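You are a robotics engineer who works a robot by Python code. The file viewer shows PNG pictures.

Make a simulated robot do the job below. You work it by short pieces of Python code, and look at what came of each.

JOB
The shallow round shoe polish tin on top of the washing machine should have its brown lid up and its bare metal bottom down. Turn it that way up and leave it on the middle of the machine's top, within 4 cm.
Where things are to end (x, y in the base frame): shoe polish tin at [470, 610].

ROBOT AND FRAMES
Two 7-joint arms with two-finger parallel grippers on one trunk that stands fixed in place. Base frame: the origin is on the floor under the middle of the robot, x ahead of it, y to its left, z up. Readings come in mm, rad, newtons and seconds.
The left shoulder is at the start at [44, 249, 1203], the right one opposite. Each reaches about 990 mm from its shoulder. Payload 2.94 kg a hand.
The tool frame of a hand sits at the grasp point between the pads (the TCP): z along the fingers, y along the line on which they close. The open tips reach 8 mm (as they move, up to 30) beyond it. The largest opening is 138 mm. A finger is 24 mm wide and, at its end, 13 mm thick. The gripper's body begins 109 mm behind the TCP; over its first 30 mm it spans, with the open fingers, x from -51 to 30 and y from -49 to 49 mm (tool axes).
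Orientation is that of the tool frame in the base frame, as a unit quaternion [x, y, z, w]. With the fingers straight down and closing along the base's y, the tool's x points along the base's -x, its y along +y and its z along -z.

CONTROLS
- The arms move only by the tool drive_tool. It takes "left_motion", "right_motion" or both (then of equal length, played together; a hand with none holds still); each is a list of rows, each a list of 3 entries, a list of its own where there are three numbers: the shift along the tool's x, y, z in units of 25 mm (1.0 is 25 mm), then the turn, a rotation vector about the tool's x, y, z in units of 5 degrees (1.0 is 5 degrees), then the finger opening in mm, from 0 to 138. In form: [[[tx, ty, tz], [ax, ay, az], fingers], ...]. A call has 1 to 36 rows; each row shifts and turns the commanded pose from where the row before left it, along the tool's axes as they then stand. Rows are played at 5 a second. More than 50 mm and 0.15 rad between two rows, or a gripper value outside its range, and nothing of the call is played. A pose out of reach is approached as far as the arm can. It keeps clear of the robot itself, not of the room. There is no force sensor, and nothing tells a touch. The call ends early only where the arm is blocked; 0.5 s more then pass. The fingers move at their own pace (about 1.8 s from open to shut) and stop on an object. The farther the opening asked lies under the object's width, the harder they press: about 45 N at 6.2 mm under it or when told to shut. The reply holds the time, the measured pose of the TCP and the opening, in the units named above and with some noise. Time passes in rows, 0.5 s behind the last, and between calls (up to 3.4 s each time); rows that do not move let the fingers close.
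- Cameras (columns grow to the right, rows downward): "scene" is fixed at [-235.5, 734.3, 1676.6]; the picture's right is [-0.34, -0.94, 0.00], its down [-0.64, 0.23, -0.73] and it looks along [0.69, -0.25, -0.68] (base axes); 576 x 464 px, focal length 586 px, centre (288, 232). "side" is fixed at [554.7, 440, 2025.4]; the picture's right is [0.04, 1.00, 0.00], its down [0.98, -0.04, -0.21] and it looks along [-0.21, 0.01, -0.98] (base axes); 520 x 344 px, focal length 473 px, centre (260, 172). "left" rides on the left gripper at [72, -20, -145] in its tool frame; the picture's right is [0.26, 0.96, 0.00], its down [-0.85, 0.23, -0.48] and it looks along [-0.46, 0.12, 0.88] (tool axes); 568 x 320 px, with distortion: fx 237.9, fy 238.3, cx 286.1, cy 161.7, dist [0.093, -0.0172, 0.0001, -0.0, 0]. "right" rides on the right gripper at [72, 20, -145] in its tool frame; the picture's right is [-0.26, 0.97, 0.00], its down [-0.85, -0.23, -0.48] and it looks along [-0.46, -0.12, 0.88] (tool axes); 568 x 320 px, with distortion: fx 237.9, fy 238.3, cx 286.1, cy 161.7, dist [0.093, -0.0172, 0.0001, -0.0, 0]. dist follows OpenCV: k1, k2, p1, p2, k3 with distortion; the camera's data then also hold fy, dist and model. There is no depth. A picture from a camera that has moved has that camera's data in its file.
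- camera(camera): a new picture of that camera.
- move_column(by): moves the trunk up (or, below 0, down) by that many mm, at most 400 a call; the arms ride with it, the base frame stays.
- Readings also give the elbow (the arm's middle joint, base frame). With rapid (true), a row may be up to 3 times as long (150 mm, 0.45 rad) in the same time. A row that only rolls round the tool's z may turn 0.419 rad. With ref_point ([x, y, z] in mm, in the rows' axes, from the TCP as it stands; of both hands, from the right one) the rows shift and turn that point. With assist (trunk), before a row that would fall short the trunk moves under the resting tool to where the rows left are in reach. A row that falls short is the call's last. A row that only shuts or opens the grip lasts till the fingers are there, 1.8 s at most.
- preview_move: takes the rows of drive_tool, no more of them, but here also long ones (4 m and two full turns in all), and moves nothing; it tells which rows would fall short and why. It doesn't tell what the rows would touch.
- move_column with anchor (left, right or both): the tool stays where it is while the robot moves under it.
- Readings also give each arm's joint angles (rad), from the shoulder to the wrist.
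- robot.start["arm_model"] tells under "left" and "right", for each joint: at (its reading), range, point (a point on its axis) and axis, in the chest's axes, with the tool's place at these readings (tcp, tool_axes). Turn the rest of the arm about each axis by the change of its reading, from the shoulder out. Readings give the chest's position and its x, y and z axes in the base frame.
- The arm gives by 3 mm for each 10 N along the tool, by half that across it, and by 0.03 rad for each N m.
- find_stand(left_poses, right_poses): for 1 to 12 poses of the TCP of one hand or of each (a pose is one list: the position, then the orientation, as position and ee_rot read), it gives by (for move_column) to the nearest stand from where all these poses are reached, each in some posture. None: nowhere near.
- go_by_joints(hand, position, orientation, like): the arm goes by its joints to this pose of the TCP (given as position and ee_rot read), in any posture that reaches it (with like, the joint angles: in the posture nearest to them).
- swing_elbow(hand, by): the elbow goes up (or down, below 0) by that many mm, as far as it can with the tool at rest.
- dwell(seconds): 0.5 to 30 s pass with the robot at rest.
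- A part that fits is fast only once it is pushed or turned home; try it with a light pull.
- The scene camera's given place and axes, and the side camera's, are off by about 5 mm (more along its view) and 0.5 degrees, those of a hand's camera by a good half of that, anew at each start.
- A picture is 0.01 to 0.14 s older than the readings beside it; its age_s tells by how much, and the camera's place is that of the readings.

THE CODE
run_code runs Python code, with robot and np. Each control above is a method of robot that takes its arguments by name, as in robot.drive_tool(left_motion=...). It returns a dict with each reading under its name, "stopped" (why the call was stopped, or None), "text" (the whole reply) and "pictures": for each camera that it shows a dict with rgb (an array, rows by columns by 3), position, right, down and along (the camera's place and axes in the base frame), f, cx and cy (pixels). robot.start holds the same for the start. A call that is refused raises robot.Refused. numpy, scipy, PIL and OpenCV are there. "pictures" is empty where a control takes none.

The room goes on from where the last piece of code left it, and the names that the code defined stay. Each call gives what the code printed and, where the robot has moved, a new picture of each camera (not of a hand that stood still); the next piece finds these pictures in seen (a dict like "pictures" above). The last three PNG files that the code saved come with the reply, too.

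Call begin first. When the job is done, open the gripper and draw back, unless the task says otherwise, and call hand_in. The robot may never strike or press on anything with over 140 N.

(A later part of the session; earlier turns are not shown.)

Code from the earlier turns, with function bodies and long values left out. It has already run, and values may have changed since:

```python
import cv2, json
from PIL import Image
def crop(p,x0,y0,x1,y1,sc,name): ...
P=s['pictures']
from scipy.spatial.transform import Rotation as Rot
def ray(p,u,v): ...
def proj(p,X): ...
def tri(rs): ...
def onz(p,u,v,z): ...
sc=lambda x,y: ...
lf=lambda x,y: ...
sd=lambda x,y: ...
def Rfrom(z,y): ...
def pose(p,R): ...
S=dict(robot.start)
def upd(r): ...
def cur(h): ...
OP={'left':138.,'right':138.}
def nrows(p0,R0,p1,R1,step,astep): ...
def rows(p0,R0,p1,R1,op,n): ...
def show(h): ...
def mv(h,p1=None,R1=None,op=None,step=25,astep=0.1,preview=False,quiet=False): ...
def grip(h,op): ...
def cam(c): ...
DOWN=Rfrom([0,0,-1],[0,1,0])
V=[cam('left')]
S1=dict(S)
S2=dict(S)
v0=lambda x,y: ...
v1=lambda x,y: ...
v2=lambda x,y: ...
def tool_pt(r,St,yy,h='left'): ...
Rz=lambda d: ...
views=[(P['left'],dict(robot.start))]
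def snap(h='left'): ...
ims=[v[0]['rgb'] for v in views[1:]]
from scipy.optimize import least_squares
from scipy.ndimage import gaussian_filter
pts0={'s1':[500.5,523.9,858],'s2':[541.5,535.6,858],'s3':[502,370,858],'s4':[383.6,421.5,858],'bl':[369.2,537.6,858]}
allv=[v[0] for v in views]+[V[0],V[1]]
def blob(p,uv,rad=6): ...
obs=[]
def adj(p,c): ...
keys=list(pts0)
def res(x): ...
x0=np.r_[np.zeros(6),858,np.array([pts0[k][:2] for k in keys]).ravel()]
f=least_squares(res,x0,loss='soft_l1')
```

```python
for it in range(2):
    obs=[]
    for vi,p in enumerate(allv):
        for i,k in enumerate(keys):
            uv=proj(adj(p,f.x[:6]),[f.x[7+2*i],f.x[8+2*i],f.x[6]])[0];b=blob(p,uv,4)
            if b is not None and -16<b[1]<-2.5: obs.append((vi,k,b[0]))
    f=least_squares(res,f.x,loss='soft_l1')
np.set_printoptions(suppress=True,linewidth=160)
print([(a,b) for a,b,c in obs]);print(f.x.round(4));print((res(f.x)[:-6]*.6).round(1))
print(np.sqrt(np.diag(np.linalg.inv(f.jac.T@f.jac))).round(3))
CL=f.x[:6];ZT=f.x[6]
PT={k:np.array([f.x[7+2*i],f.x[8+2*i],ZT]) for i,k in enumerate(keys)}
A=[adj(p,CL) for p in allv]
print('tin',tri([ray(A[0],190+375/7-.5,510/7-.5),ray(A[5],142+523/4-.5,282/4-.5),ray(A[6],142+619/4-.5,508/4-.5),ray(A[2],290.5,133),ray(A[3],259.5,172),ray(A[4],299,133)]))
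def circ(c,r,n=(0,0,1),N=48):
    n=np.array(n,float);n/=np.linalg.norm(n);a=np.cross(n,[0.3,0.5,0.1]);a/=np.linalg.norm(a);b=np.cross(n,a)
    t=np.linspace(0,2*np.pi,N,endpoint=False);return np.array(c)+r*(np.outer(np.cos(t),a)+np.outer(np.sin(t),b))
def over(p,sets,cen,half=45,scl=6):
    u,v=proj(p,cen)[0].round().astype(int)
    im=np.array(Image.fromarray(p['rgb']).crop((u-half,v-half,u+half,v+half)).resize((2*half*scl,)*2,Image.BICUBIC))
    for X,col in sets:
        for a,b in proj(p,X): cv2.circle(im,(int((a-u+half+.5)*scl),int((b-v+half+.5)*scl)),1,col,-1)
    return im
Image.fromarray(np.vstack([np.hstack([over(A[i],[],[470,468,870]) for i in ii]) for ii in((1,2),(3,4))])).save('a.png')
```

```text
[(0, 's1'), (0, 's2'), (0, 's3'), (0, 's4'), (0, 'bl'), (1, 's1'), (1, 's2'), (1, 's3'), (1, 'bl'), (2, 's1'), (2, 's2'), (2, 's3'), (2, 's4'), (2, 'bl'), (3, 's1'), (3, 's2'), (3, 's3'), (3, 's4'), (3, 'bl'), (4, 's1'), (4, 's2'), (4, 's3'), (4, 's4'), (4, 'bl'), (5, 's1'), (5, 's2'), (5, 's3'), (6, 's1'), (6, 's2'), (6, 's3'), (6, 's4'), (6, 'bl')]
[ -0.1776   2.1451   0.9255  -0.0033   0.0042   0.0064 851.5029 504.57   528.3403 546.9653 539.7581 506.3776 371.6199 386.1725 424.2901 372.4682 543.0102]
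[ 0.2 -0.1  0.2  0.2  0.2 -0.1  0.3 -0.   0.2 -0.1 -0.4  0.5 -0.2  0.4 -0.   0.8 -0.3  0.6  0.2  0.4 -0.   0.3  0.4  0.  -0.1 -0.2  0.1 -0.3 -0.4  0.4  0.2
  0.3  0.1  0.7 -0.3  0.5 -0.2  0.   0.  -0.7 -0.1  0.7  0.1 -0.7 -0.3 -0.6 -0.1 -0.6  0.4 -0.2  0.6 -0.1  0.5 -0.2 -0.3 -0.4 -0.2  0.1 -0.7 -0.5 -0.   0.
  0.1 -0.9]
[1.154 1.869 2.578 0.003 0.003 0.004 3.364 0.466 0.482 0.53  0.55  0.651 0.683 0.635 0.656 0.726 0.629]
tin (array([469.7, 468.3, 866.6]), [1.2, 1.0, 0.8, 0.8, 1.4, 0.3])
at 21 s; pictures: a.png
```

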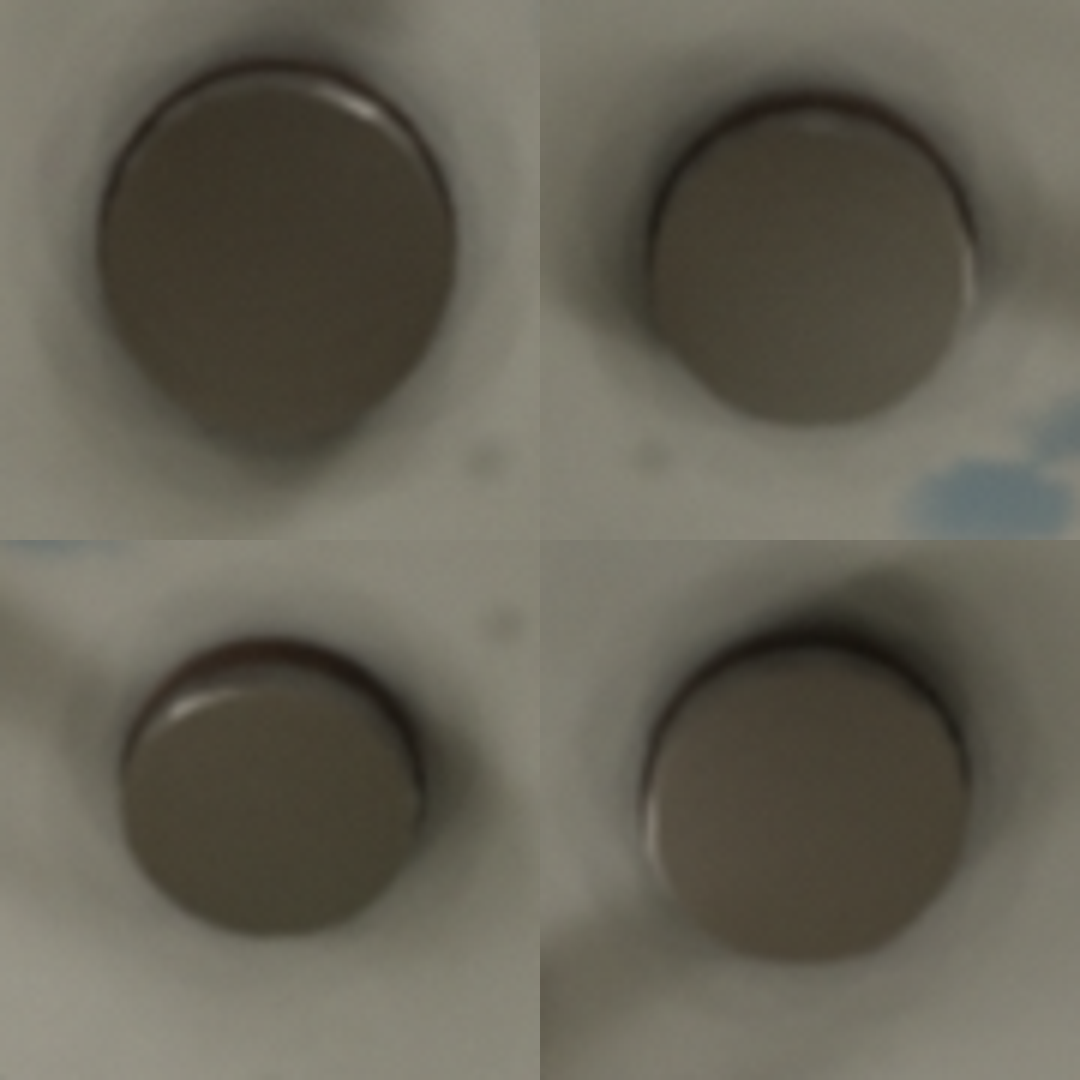

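```python
va=lambda i,x,y,y0=0:ray(A[i],142+x/4-.5,y0+y/4-.5)
print('open',[tool_pt(va(6,*a),S1,y) for a,y in [((162,433),-69),((158,567),-69),((963,638),69),((906,740),69)]])
A2=adj(V[2],CL)
print('72',[tool_pt(ray(A2,142+a[0]/4-.5,50+a[1]/4-.5),S2,y) for a,y in [((387,254),-36),((372,360),-36),((770,352),36),((729,452),36)]])
def calib(p,ob):
    def r(c): return np.r_[np.concatenate([(proj(adj(p,c),X)[0]-uv)/0.4 for X,uv in ob]),c[:3]/np.array([5,5,9]),c[3:]/0.009]
    g=least_squares(r,np.zeros(6));print(g.x.round(4),(r(g.x)[:-6]*.4).round(1));return g.x
c7=lambda x,y:np.array([240+x/7-.5,220+y/7-.5]);c4=lambda x,y:np.array([200+x/4-.5,110+y/4-.5])
CS=calib(P['scene'],[(PT['s1'],c7(130,341)),(PT['s2'],c7(45,247)),(PT['s3'],c7(657,200)),(PT['bl'],c7(234,716))])
CD=calib(P['side'],[(PT['s1'],c4(374,571)),(PT['s2'],c4(398,641)),(PT['s3'],c4(119,586)),(PT['s4'],c4(199,385))])
SC=adj(P['scene'],CS);SD=adj(P['side'],CD)
print(tri([ray(SC,*c7(381,322)),ray(SD,*c4(275,518))]))
T=np.array([469.7,468.3,ZT])
sets=[(circ(T+[0,0,1],37),(255,0,0)),(circ(T+[0,0,20],35.5),(0,255,0))]
Image.fromarray(np.vstack([np.hstack([over(q,sets,T+[0,0,10],36,7) for q in ii]) for ii in((A[1],A[2],A[3]),(A[4],SC,SD))])).save('a.png')
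print('jar',onz(SC,324,332,ZT),[onz(SC,325.5,296,z) for z in (940,960,980)])
print('jar top',tri([ray(SC,325.5,296),ray(A[4],214,235),ray(A[2],1004-568,172)]))
```

```text
open [array([  9.1, -69. ,   8. ]), array([-15.6, -69. ,   9.7]), array([ 9.8, 69. ,  4.5]), array([-13. ,  69. ,   5.4])]
72 [array([ 18.1, -36. ,   4.7]), array([ -3.2, -36. ,  10.1]), array([11. , 36. , 25.2]), array([-12.1,  36. ,  26. ])]
[ 0.3143  3.6319 -0.1072 -0.0071 -0.002  -0.0028] [ 0.1 -0.1  0.1 -0.1 -0.2 -0.1  0.   0.2]
[ 0.8483  0.2911  2.0632 -0.0014  0.0036  0.0004] [ 0.3  0.  -0.1  0.   0.  -0.3 -0.2  0.3]
(array([471.1, 467.9, 870.7]), [0.2, 0.2])
jar [322.2 466.9 851.5] [array([328.2, 465.8, 940. ]), array([312.8, 473.2, 960. ]), array([297.4, 480.5, 980. ])]
jar top (array([320.9, 469.4, 947.9]), [1.1, 1.8, 1.5])
at 21 s; pictures: a.png
```

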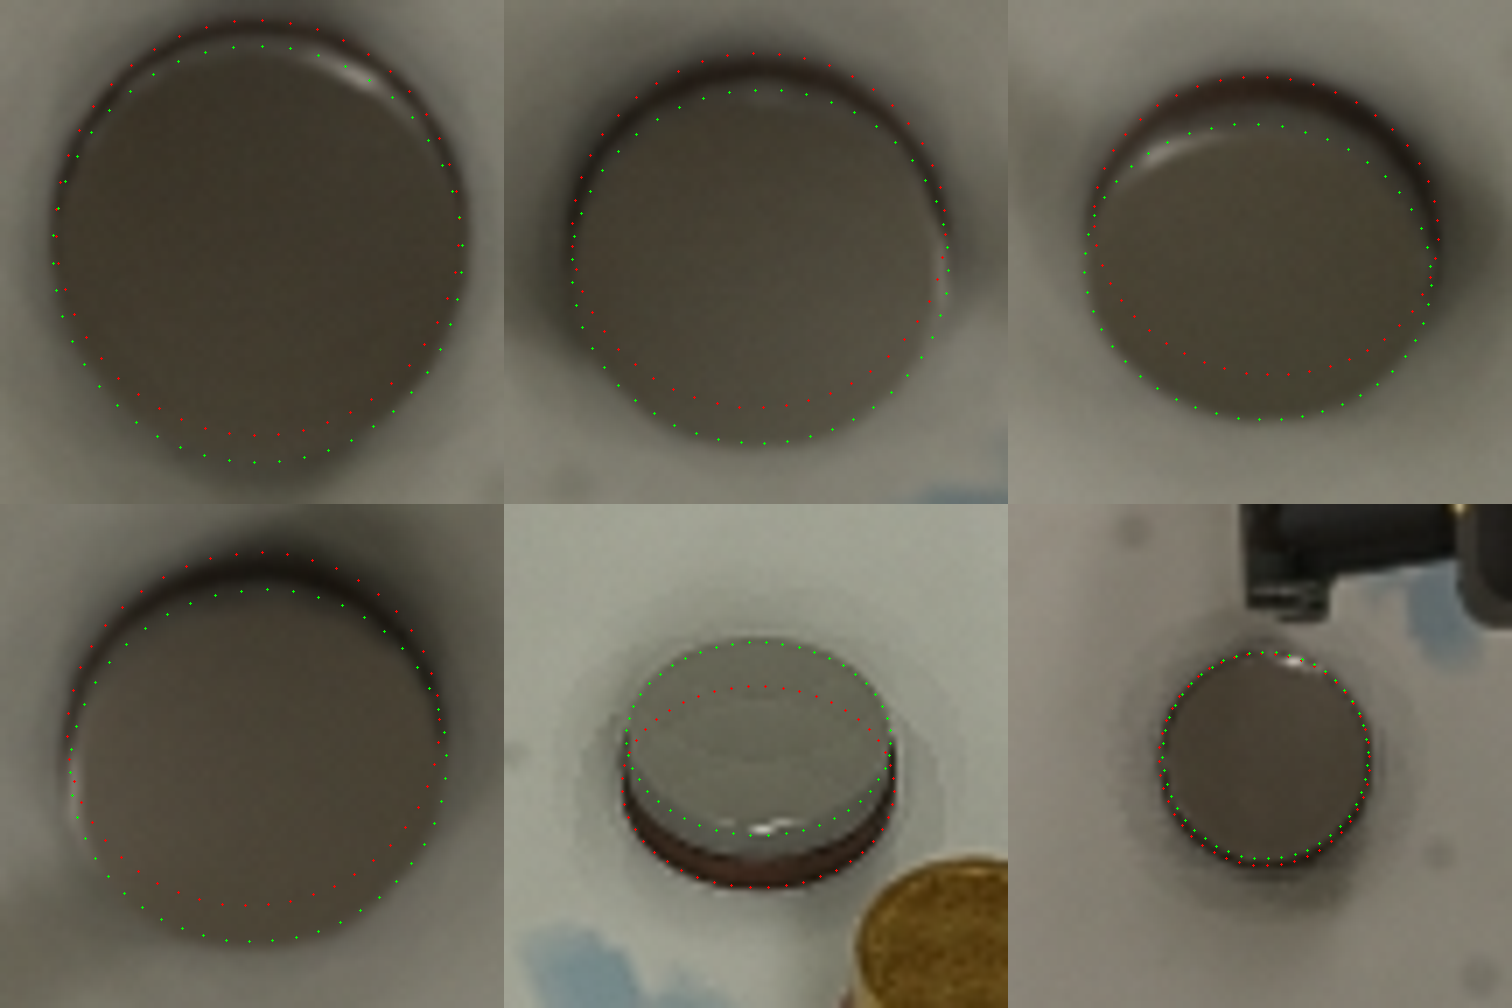

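```python
mv('left',[420,640,1080],Rz(-80)@DOWN)
print('counter back corner',tri([ray(SC,523,108),ray(P['right'],190,228)]))
for z in (860,900): print(z,onz(P['right'],75,45,z),onz(P['right'],190,228,z),onz(P['right'],95,190,z))
for z in (1000,1100): print(z,onz(P['right'],40,220,z),onz(P['right'],20,165,z))
t=np.radians(35)
RG=Rfrom([0,np.sin(t),-np.cos(t)],[1,0,0]);print(RG)
mv('right',[430,200,1150],RG,preview=True)
```

```text
left [ 419.8  642.3 1079. ] x [-0.173  0.985 -0.007] z [ 0.005 -0.007 -1.   ] op 138.0 q [-0.543, 1.826, 0.716, 1.731, 1.85, -1.627, -1.218] elb [61.8, 609.5, 1308.3]
counter back corner (array([ 789.3, -282.5,  870.7]), [6.1, 6.1])
860 [ 378.2 -288.5  860. ] [ 793.3 -294.9  860. ] [ 633.  -438.1  860. ]
900 [ 383.6 -258.8  900. ] [ 762.  -264.6  900. ] [ 615.9 -395.2  900. ]
1000 [ 600.8 -399.3 1000. ] [ 509.8 -354.3 1000. ]
1100 [ 549.2 -256.4 1100. ] [ 487.2 -225.7 1100. ]
[[-0.          1.          0.        ]
 [ 0.81915204  0.          0.57357644]
 [ 0.57357644  0.         -0.81915204]]
every row is in reach
at 25 s; pictures: scene, left, side
```

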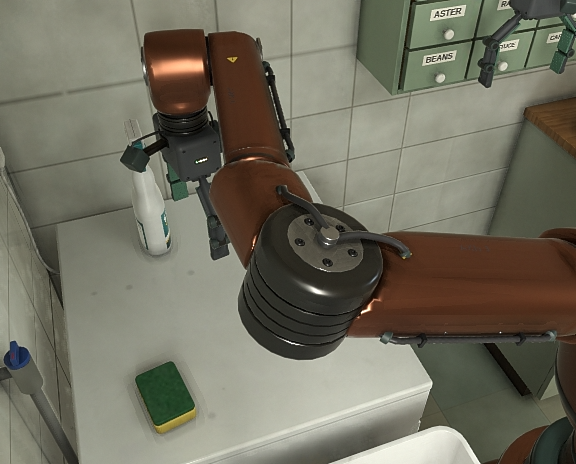

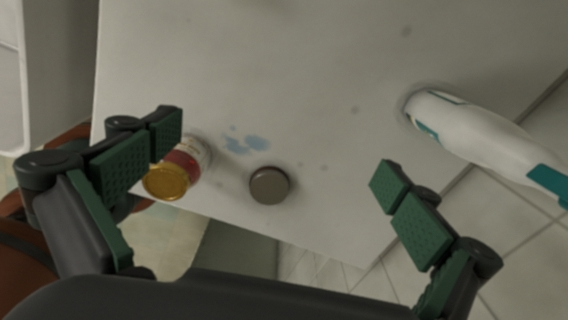

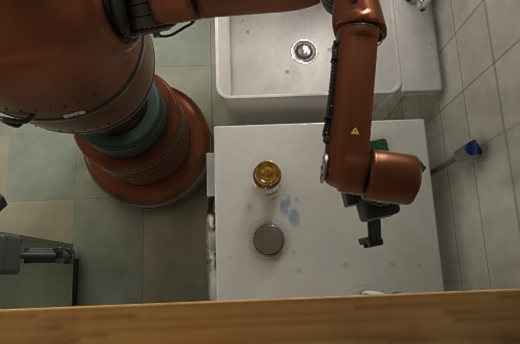

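```python
mv('right',[440,60,1168])
r=mv('right',[430,330,1170],RG)
print(r['text'])
```

```text
right [ 440.5   60.9 1167.3] x [-1.     0.002 -0.002] z [ 0.002 -0.    -1.   ] op 138.1 q [1.979, 0.632, -1.283, 1.555, -1.166, 1.662, -1.766] elb [409.6, -282.0, 1382.3]
right [ 431.9  330.1 1174.1] x [-0.002  0.818  0.576] z [-0.002  0.576 -0.818] op 138.1 q [2.046, 0.325, -1.389, 1.312, -1.038, 0.948, -0.211] elb [408.2, -166.0, 1371.3]
time_s: 30.8
left_position: [421.2, 642.5, 1079.3]
left_ee_rot: [0.643, 0.766, -0.001, 0.004]
left_opening: 138.0
left_joint angles: [-0.618, 1.833, 0.784, 1.728, 1.857, -1.62, -1.222]
left_elbow: [61.8, 607.4, 1310.4]
right_position: [431.9, 330.1, 1174.1]
right_ee_rot: [0.673, 0.675, 0.213, -0.214]
right_opening: 138.1
right_joint angles: [2.046, 0.325, -1.389, 1.312, -1.038, 0.948, -0.211]
right_elbow: [408.2, -166.0, 1371.3]
right joints allow a turn about the tool's z of: [4.538, -2.793]
trunk travel left (down, up): [-375.0, 359.0]
chest position: [25.0, 0.3, 1203.4]
chest axes: [[0.9975, -0.0001, -0.0705], [0.0, 1.0, -0.0008], [0.0705, 0.0008, 0.9975]]
at 31 s; pictures: scene, right, side
```

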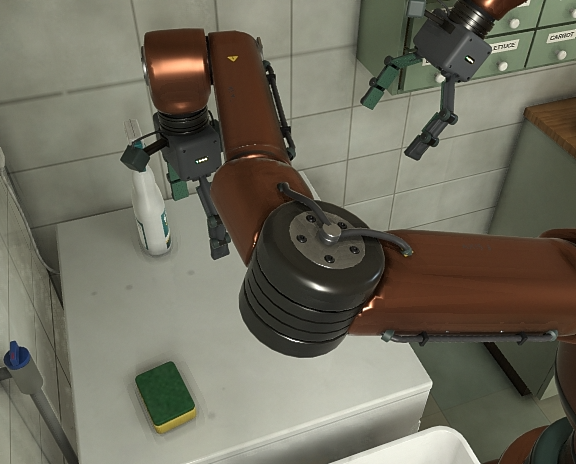

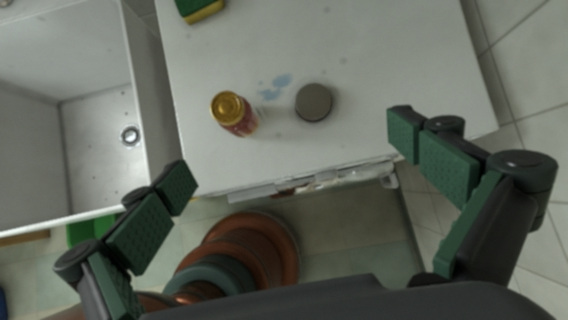

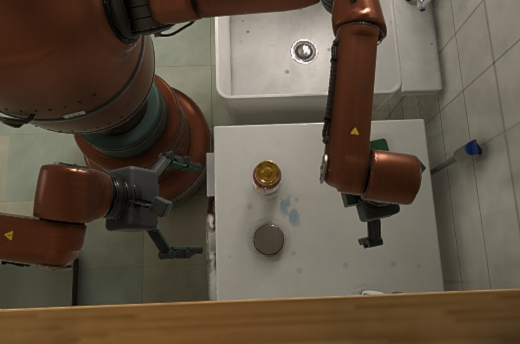

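```python
G=np.array([470,458.5,883.])
print(robot.find_stand(right_poses=[pose(G,RG),pose(G+[0,0,60],RG)])['text'])
r=upd(robot.move_column(by=-130,anchor='left'));print(r['text'])
mv('right',G,RG,preview=True)
```

```text
by: -200.0
time_s: 33.6
left_position: [421.0, 642.6, 1079.8]
left_ee_rot: [0.643, 0.766, -0.001, 0.004]
left_opening: 138.0
left_joint angles: [-0.541, 1.796, 1.183, 1.639, 1.874, -2.011, -1.199]
left_elbow: [98.2, 605.9, 1177.5]
right_position: [430.5, 331.2, 1042.9]
right_ee_rot: [0.673, 0.675, 0.212, -0.214]
right_opening: 138.1
right_joint angles: [2.056, 0.319, -1.225, 1.396, -1.258, 1.047, -0.037]
right_elbow: [454.7, -162.1, 1211.9]
trunk travel left (down, up): [-245.0, 489.0]
chest position: [61.9, 0.5, 1075.7]
chest axes: [[0.9857, -0.0001, -0.1685], [0.0, 1.0, -0.0009], [0.1685, 0.0009, 0.9857]]
every row is in reach
at 34 s; pictures: scene, right, side
```

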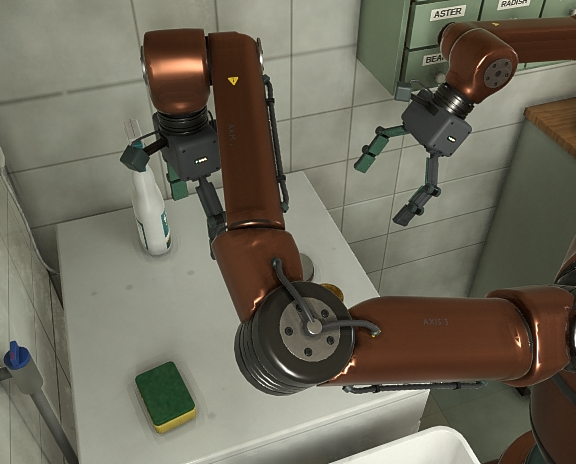

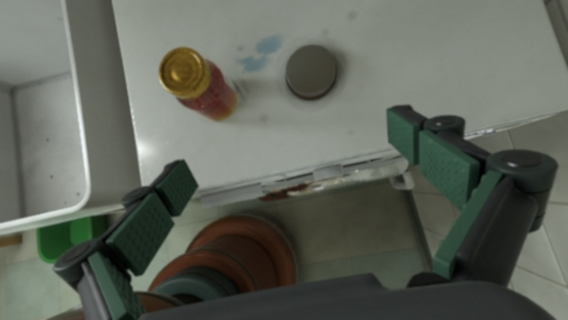

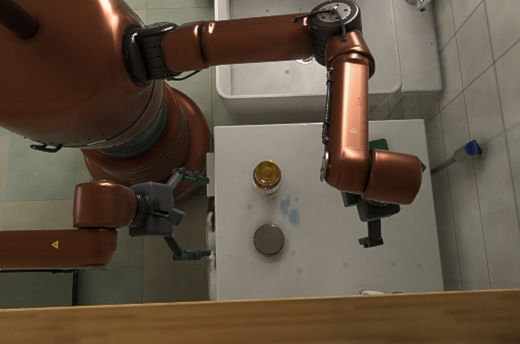

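```python
mv('left',[450,630,950],Rz(-80)@DOWN)
mv('right',[440,420,1000],RG,op=100)
mv('right',G+[0,0,60],RG,step=15)
robot.dwell(seconds=0.5)
pr=cam('right');pl=adj(cam('left'),CL)
sets=[(circ(T+[0,0,1],37.5),(255,0,0)),(circ(T+[0,0,20.5],35.5),(0,255,0))]
Image.fromarray(np.hstack([over(q,sets,T+[0,0,20],90,4) for q in (pr,pl)])).save('a.png')
```

```text
left [448.7 629.5 949.5] x [-0.173  0.985  0.003] z [-0.003  0.003 -1.   ] op 138.0 q [-0.62, 1.772, 0.925, 1.792, 1.822, -1.667, -1.168] elb [93.1, 612.0, 1165.5]
right [438.7 419.3 998.1] x [-0.     0.819  0.574] z [-0.003  0.574 -0.819] op 100.0 q [2.059, 0.066, -1.264, 1.084, -1.265, 1.011, -0.14] elb [435.0, -75.0, 1183.3]
right [468.9 455.4 948.3] x [0.007 0.819 0.574] z [ 0.002  0.574 -0.819] op 100.0 q [2.004, -0.079, -1.292, 0.845, -1.258, 0.988, -0.283] elb [417.2, -40.1, 1138.4]
at 40 s; pictures: scene, right, left, side, a.png
```

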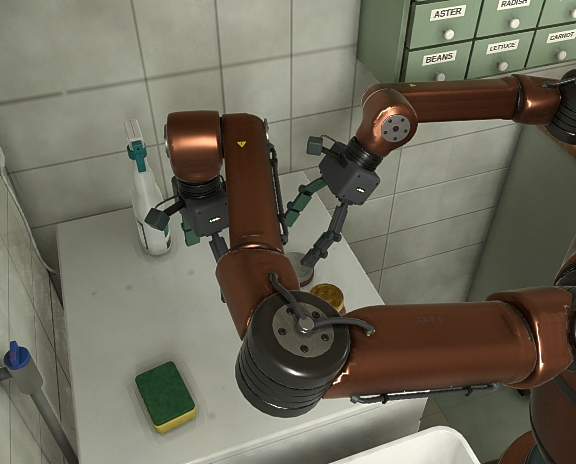

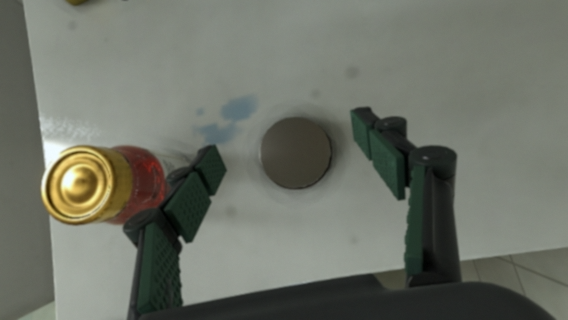

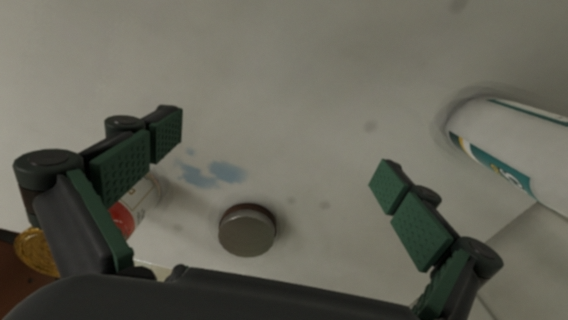

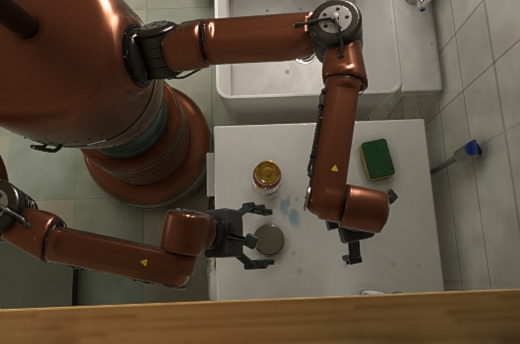

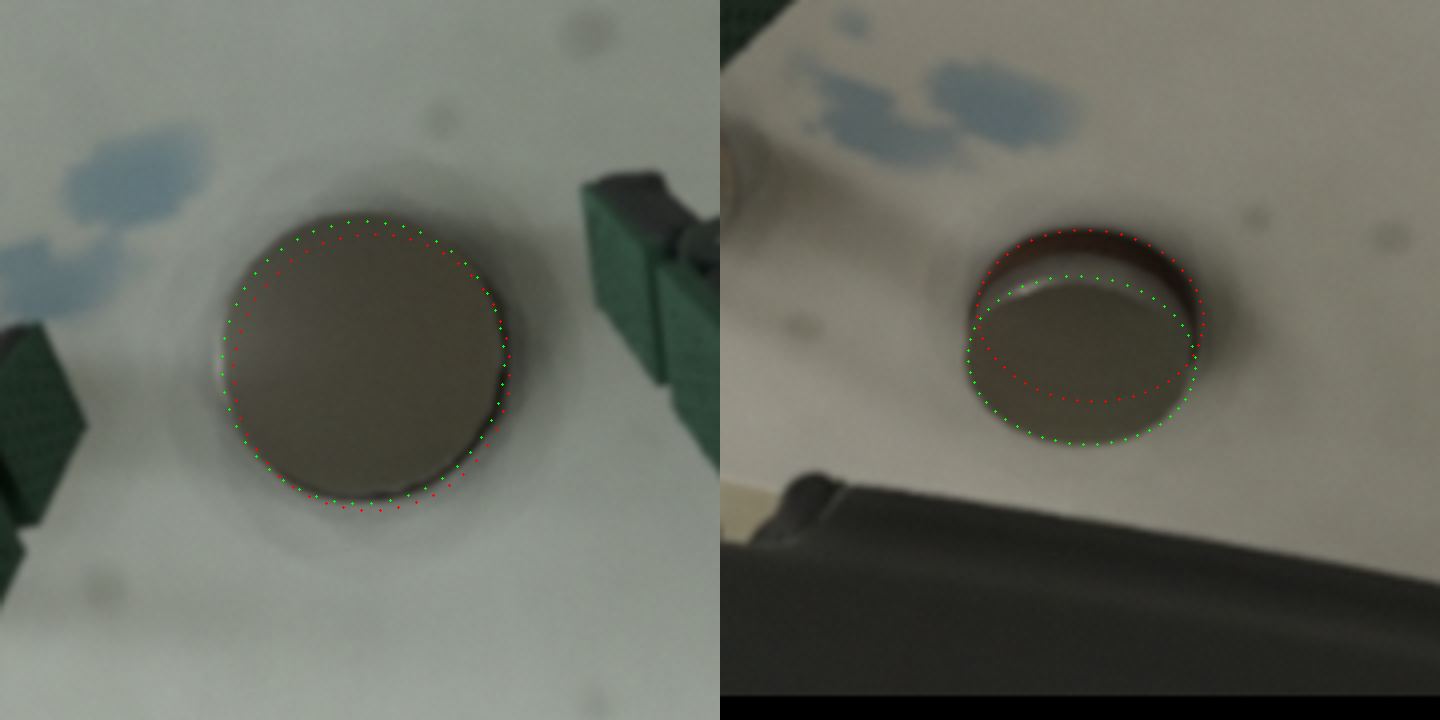

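```python
G=np.array([470,460,883.])
mv('right',G+[0,0,30],RG,op=90,step=10)
mv('right',G+[0,0,10],RG,step=6)
upd(robot.dwell(seconds=0.5));show('right')
def tips(h,op,L):
    p,R=cur(h);out=[]
    for sy in(-1,1):
        for x in np.linspace(-12,12,7): out.append(p+R@[x,sy*op/2,L])
        for x in(-12,12):
            for z in (5,10,15,20): out.append(p+R@[x,sy*op/2,L-z])
    return np.array(out)
pr=cam('right');pl=adj(cam('left'),CL)
s2=sets+[(tips('right',90,24),(255,255,0))]
Image.fromarray(np.hstack([over(pr,s2,T+[0,0,20],100,4),over(pl,s2,T+[0,0,20],80,5)])).save('a.png')
```

```text
right [470.3 462.5 913.2] x [-0.006  0.821  0.571] z [-0.     0.571 -0.821] op 89.8 q [1.96, -0.122, -1.318, 0.803, -1.274, 0.956, -0.321] elb [416.1, -26.6, 1119.6]
right [470.9 459.6 891.4] x [0.003 0.818 0.576] z [-0.     0.576 -0.818] op 89.8 q [1.923, -0.113, -1.34, 0.833, -1.295, 0.922, -0.304] elb [420.5, -31.1, 1107.4]
right [470.9 459.5 891.4] x [0.003 0.818 0.576] z [-0.     0.576 -0.818] op 89.8 q [1.923, -0.113, -1.34, 0.833, -1.293, 0.922, -0.304] elb [420.5, -31.1, 1107.4]
at 43 s; pictures: scene, right, side, a.png
```

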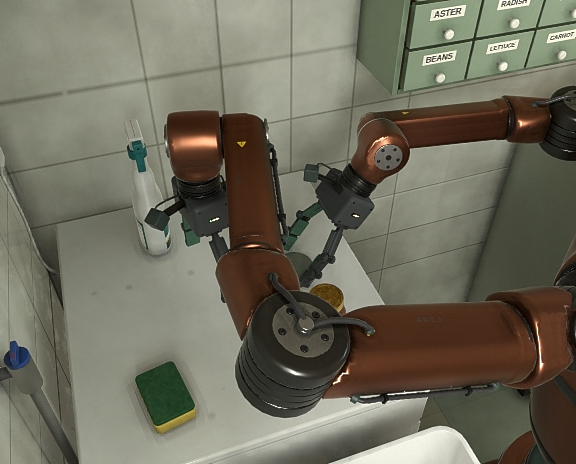

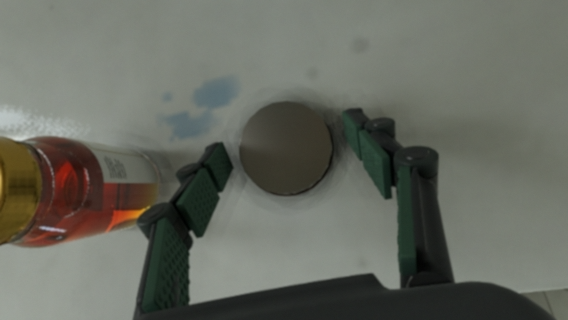

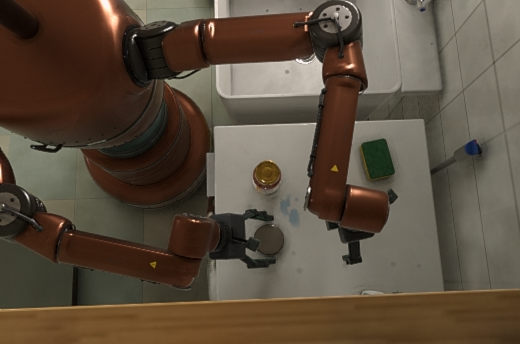

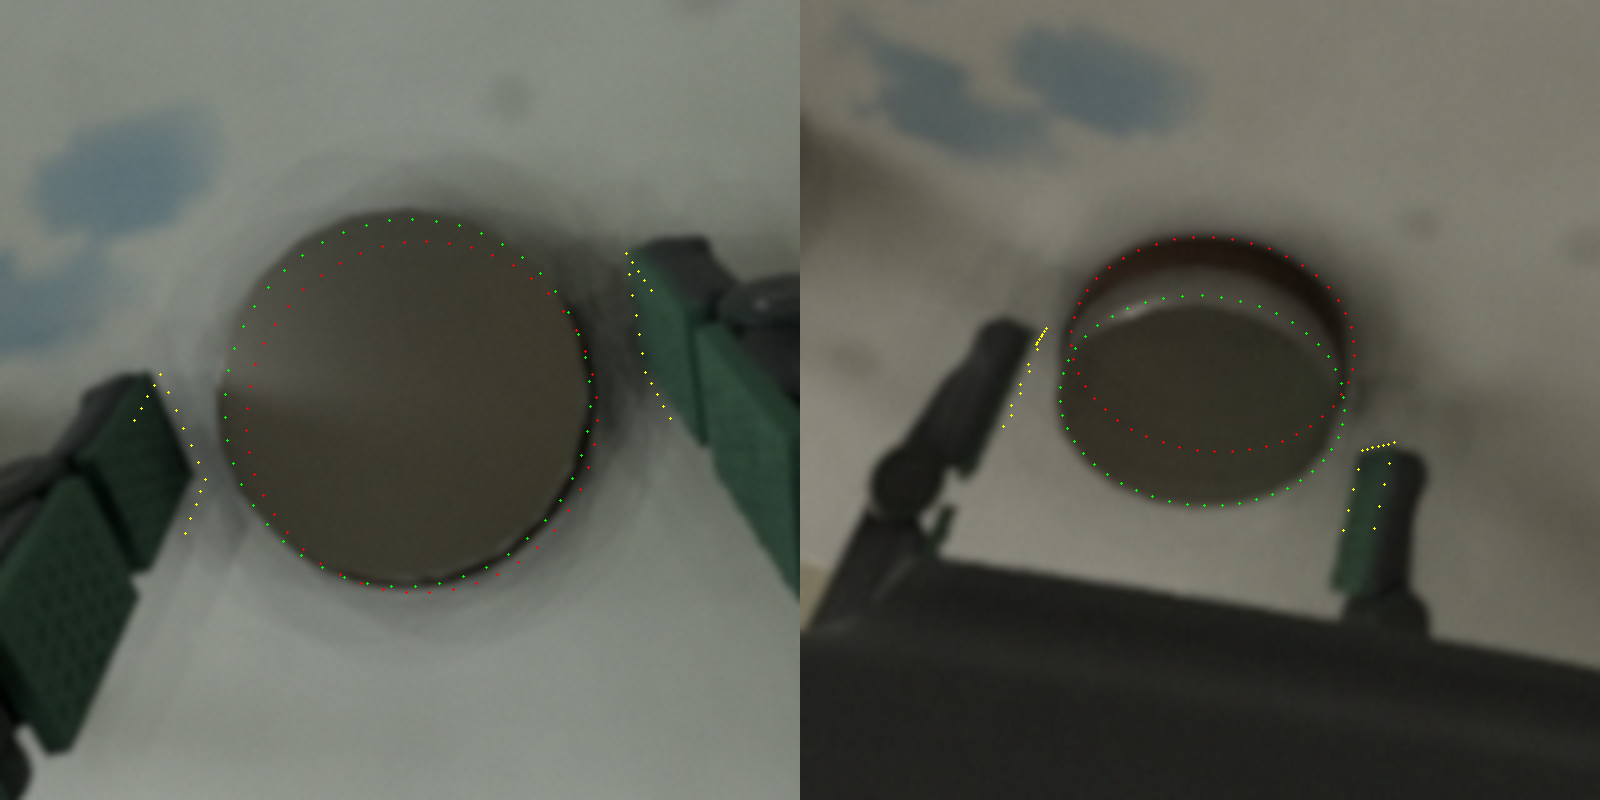

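```python
mv('right',[470,460,882.5],RG,step=4)
grip('right',79)
grip('right',64)
upd(robot.dwell(seconds=0.7));show('right')
pG,RGa=cur('right')
pr=cam('right');pl=adj(cam('left'),CL);prG=pr
s2=sets+[(tips('right',75,26),(255,255,0))]
Image.fromarray(np.hstack([over(pr,s2,T+[0,0,20],100,4),over(pl,s2,T+[0,0,20],80,5)])).save('a.png')
```

```text
right [470.4 459.7 882.7] x [0.    0.819 0.573] z [ 0.004  0.573 -0.819] op 89.8 q [1.918, -0.12, -1.351, 0.834, -1.304, 0.909, -0.298] elb [416.0, -33.0, 1105.0]
right [470.8 459.6 882.7] x [0.001 0.82  0.572] z [ 0.006  0.572 -0.82 ] op 78.8 q [1.918, -0.122, -1.351, 0.831, -1.304, 0.911, -0.302] elb [416.0, -33.0, 1105.0]
right [470.9 459.6 883. ] x [0.001 0.82  0.572] z [ 0.006  0.572 -0.82 ] op 76.5 q [1.918, -0.122, -1.351, 0.831, -1.302, 0.913, -0.302] elb [416.0, -33.0, 1105.0]
right [469.  459.7 882.4] x [0.001 0.82  0.572] z [ 0.006  0.572 -0.82 ] op 76.5 q [1.918, -0.122, -1.351, 0.829, -1.302, 0.913, -0.302] elb [416.0, -33.0, 1105.0]
at 46 s; pictures: scene, right, side, a.png
```

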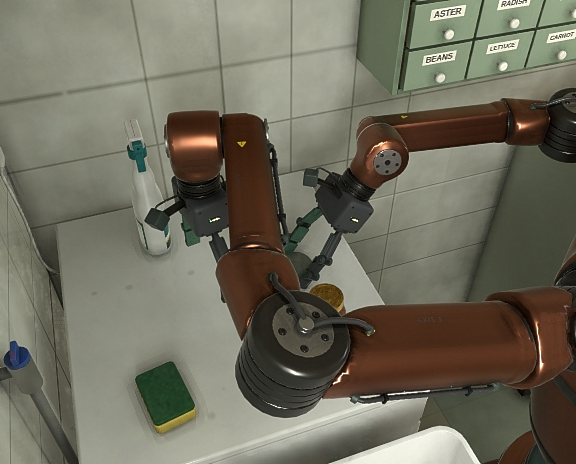

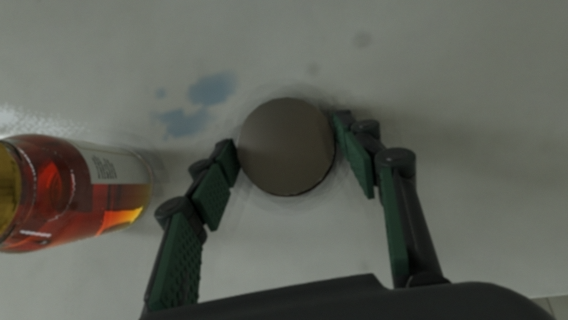

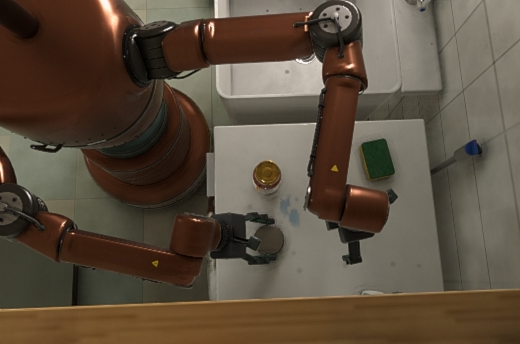

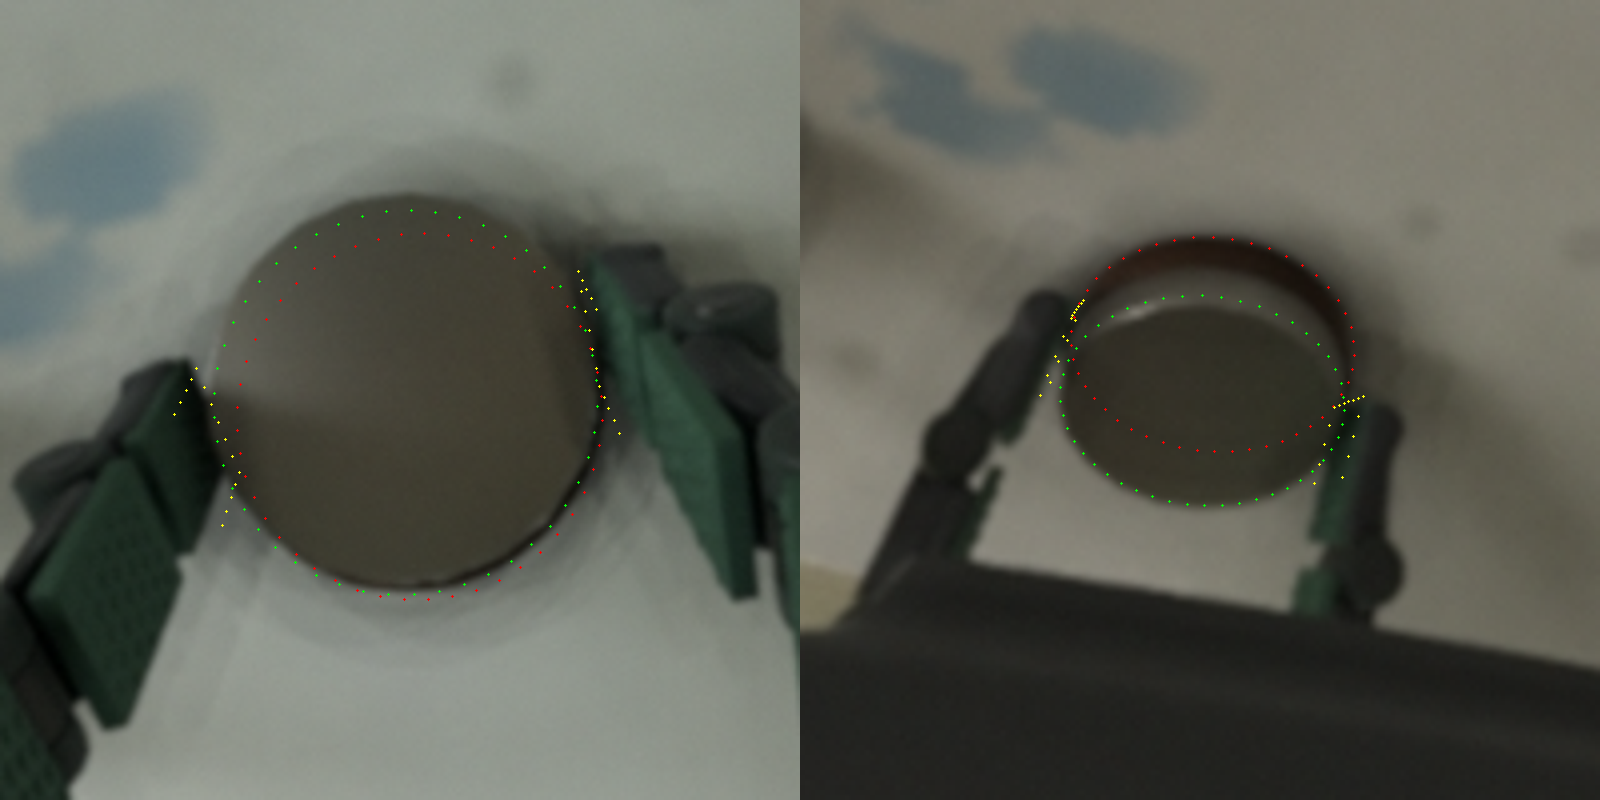

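```python
pG=np.array([470.3,459.7,882.7])
cT=RGa.T@(T+[0,0,10.5]-pG); nT=RGa.T@np.array([0,0,-1.])  # tin centre and lid normal in the right tool
print(cT,nT)
def tinsets(c,n): return [(circ(c+9.5*n,38,n),(255,0,0)),(circ(c-10*n,36,n),(0,255,0))]
def tinR():
    p,R=cur('right');return p+R@cT,R@nT
mv('right',pG+[0,0,30],RG,step=6)
upd(robot.dwell(seconds=0.7));show('right')
pr=cam('right');pl=adj(cam('left'),CL)
c,n=tinR()
Image.fromarray(np.hstack([over(pr,tinsets(c,n),c,100,4),over(pl,tinsets(c,n),c,80,5)])).save('a.png')
```

```text
[-4.7785281  -0.73185535 21.89336265] [-0.57175163 -0.00454678  0.82041416]
right [471.6 461.1 912. ] x [-0.002  0.818  0.575] z [-0.004  0.575 -0.818] op 76.5 q [1.953, -0.112, -1.318, 0.819, -1.278, 0.949, -0.316] elb [415.6, -30.5, 1118.4]
right [471.3 462.  911.5] x [-0.003  0.817  0.577] z [-0.001  0.577 -0.817] op 76.5 q [1.953, -0.112, -1.318, 0.819, -1.278, 0.949, -0.316] elb [416.8, -31.7, 1115.8]
at 48 s; pictures: scene, right, side, a.png
```

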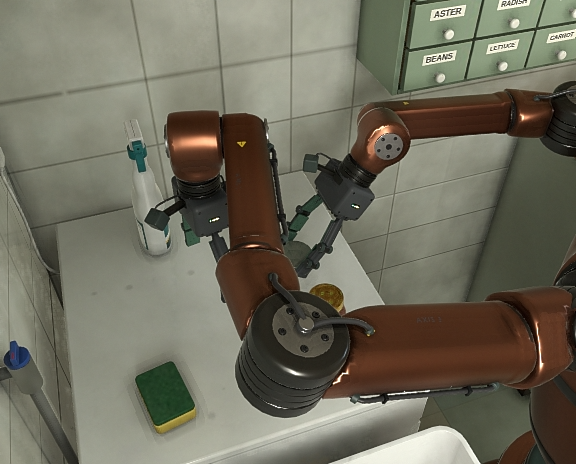

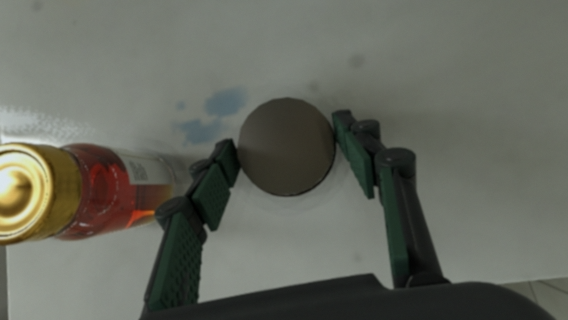

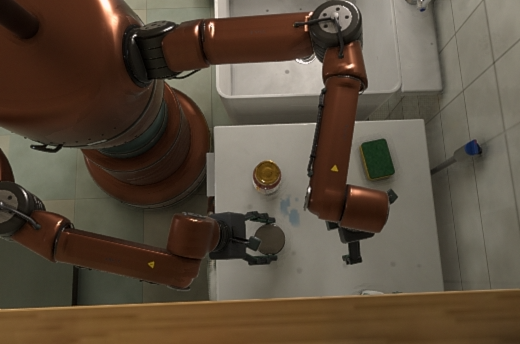

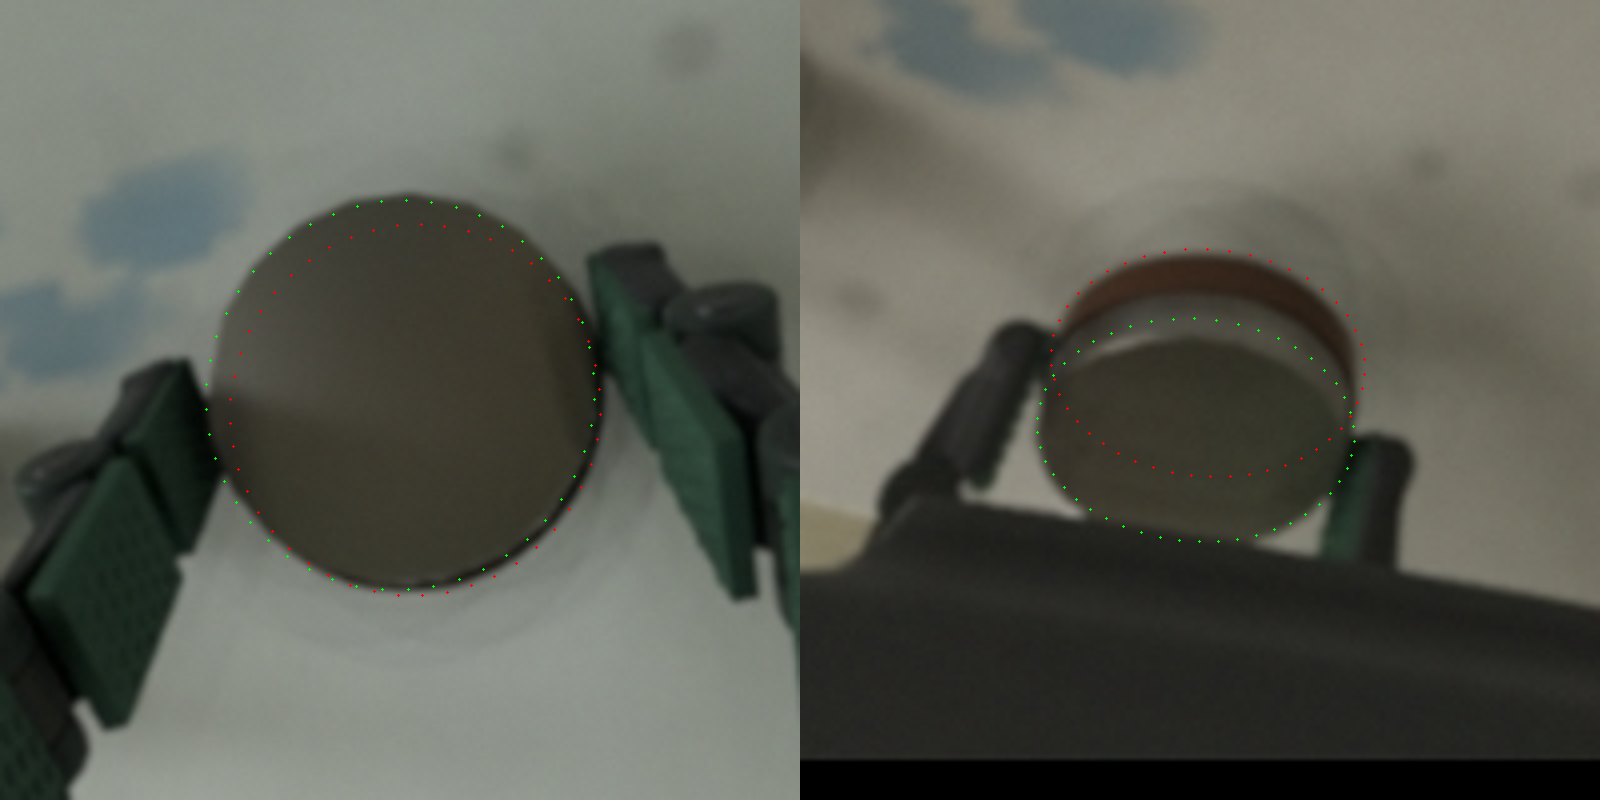

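```python
mv('right',[470,410,1020],RG,step=15)
mv('left',[450,620,1080],DOWN)
RH0=Rfrom([0,1,0],[1,0,0]);RH=Rfrom([0,1,0],[-1,0,0])
pH=np.array([470,400,1030.])
p0,R0=cur('right')
rw=rows(p0,R0,pH,RH0,64,10)
for sg in (1,-1):
    print(sg,robot.preview_move(right_motion=rw+[[[0,0,0],[0,0,sg*2.],64.]]*18)['text'])
n=RH@nT;c=pH+RH@cT
RL=Rfrom(-n,np.cross(-n,[-1,0,0]));print(RL,c,n)
p0,R0=cur('left')
print(robot.preview_move(left_motion=rows(p0,R0,c+130*n,RL,110,12)+rows(c+130*n,RL,c+21*n,RL,110,5))['text'])
```

```text
right [ 469.4  408.4 1019.1] x [-0.002  0.822  0.57 ] z [-0.004  0.57  -0.822] op 76.5 q [2.061, 0.084, -1.236, 1.007, -1.23, 1.073, -0.229] elb [433.9, -82.3, 1182.4]
left [ 451.2  619.5 1081.3] x [-1.    -0.004 -0.004] z [ 0.004 -0.002 -1.   ] op 138.0 q [-0.464, 1.876, 1.063, 1.62, 1.915, -1.951, 0.237] elb [120.0, 598.6, 1199.7]
1 every row is in reach
-1 right hand would fall short: row 25, 26, 27, 28 (row 25: joint 7 at its end (1 is at the shoulder); short by 1.0 mm and 0.192 rad; another posture of the arm reaches the last pose; with assist the robot looks for a place from which the rows are in reach)
[[-0.99998966  0.         -0.00454678]
 [ 0.00373028  0.57175754 -0.82041416]
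 [ 0.00259966 -0.82042264 -0.57175163]] [ 470.73185535  421.89336265 1034.7785281 ] [0.00454678 0.82041416 0.57175163]
every row is in reach
at 54 s; pictures: scene, right, left, side
```

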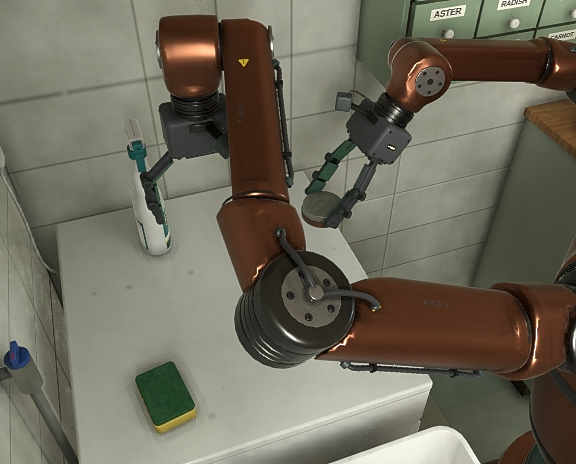

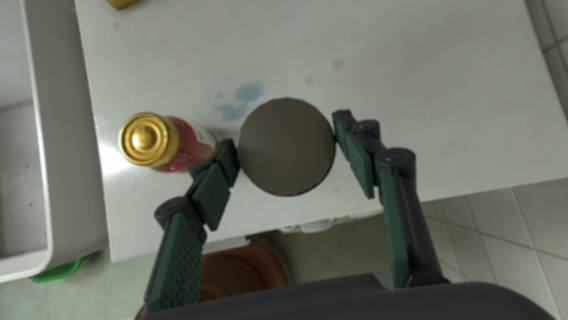

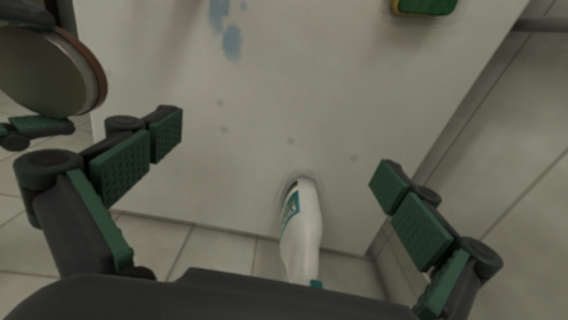

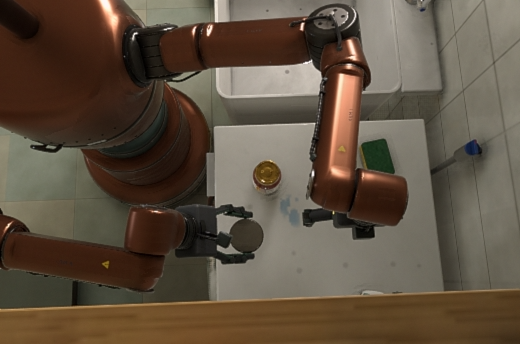

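```python
t=np.radians(62);mv('right',[470,405,1030],Rfrom([0,np.sin(t),-np.cos(t)],[1,0,0]),astep=0.07)
mv('right',pH,RH0,astep=0.07)
```

```text
right [ 472.6  403.7 1031.7] x [0.005 0.462 0.887] z [ 0.005  0.887 -0.462] op 76.5 q [1.794, 0.257, -1.185, 1.374, -1.421, 0.579, -0.15] elb [471.6, -167.5, 1108.6]
right [ 470.4  399.7 1031.4] x [-0.004  0.004  1.   ] z [-0.004  1.    -0.004] op 76.5 q [1.351, 0.175, -1.042, 1.471, -1.405, 0.246, -0.606] elb [445.7, -194.6, 940.5]
at 58 s; pictures: scene, right, side
```

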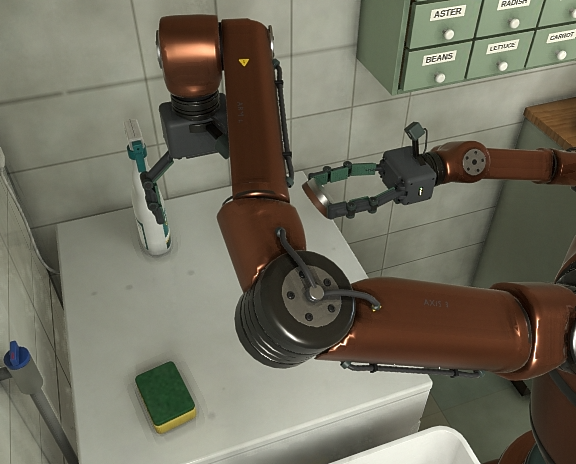

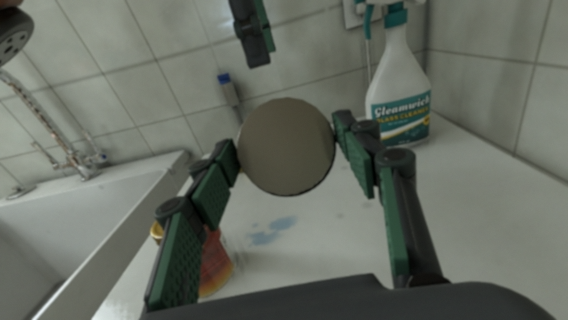

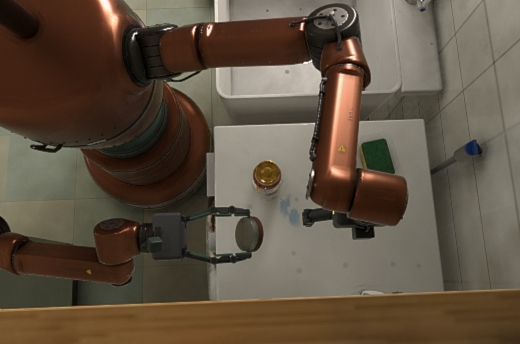

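```python
r=upd(robot.swing_elbow(hand='right',by=150));print(r['text'][:200]);show('right')
print(robot.preview_move(right_motion=[[[0,0,0],[0,0,1.5],64.]]*24)['text'])
```

```text
time_s: 59.4
left_position: [451.1, 619.2, 1081.2]
left_ee_rot: [-0.001, 1.0, -0.001, 0.002]
left_opening: 138.0
left_joint angles: [-0.464, 1.876, 1.059, 1.621, 1.915, -1.95, 0.237]
left_elbow: [119.
right [ 470.3  399.7 1030.9] x [-0.004  0.006  1.   ] z [-0.002  1.    -0.006] op 76.5 q [1.45, 0.234, -1.22, 1.504, -0.981, 0.072, -0.901] elb [460.6, -201.6, 978.1]
every row is in reach
at 59 s; pictures: scene, right, side
```

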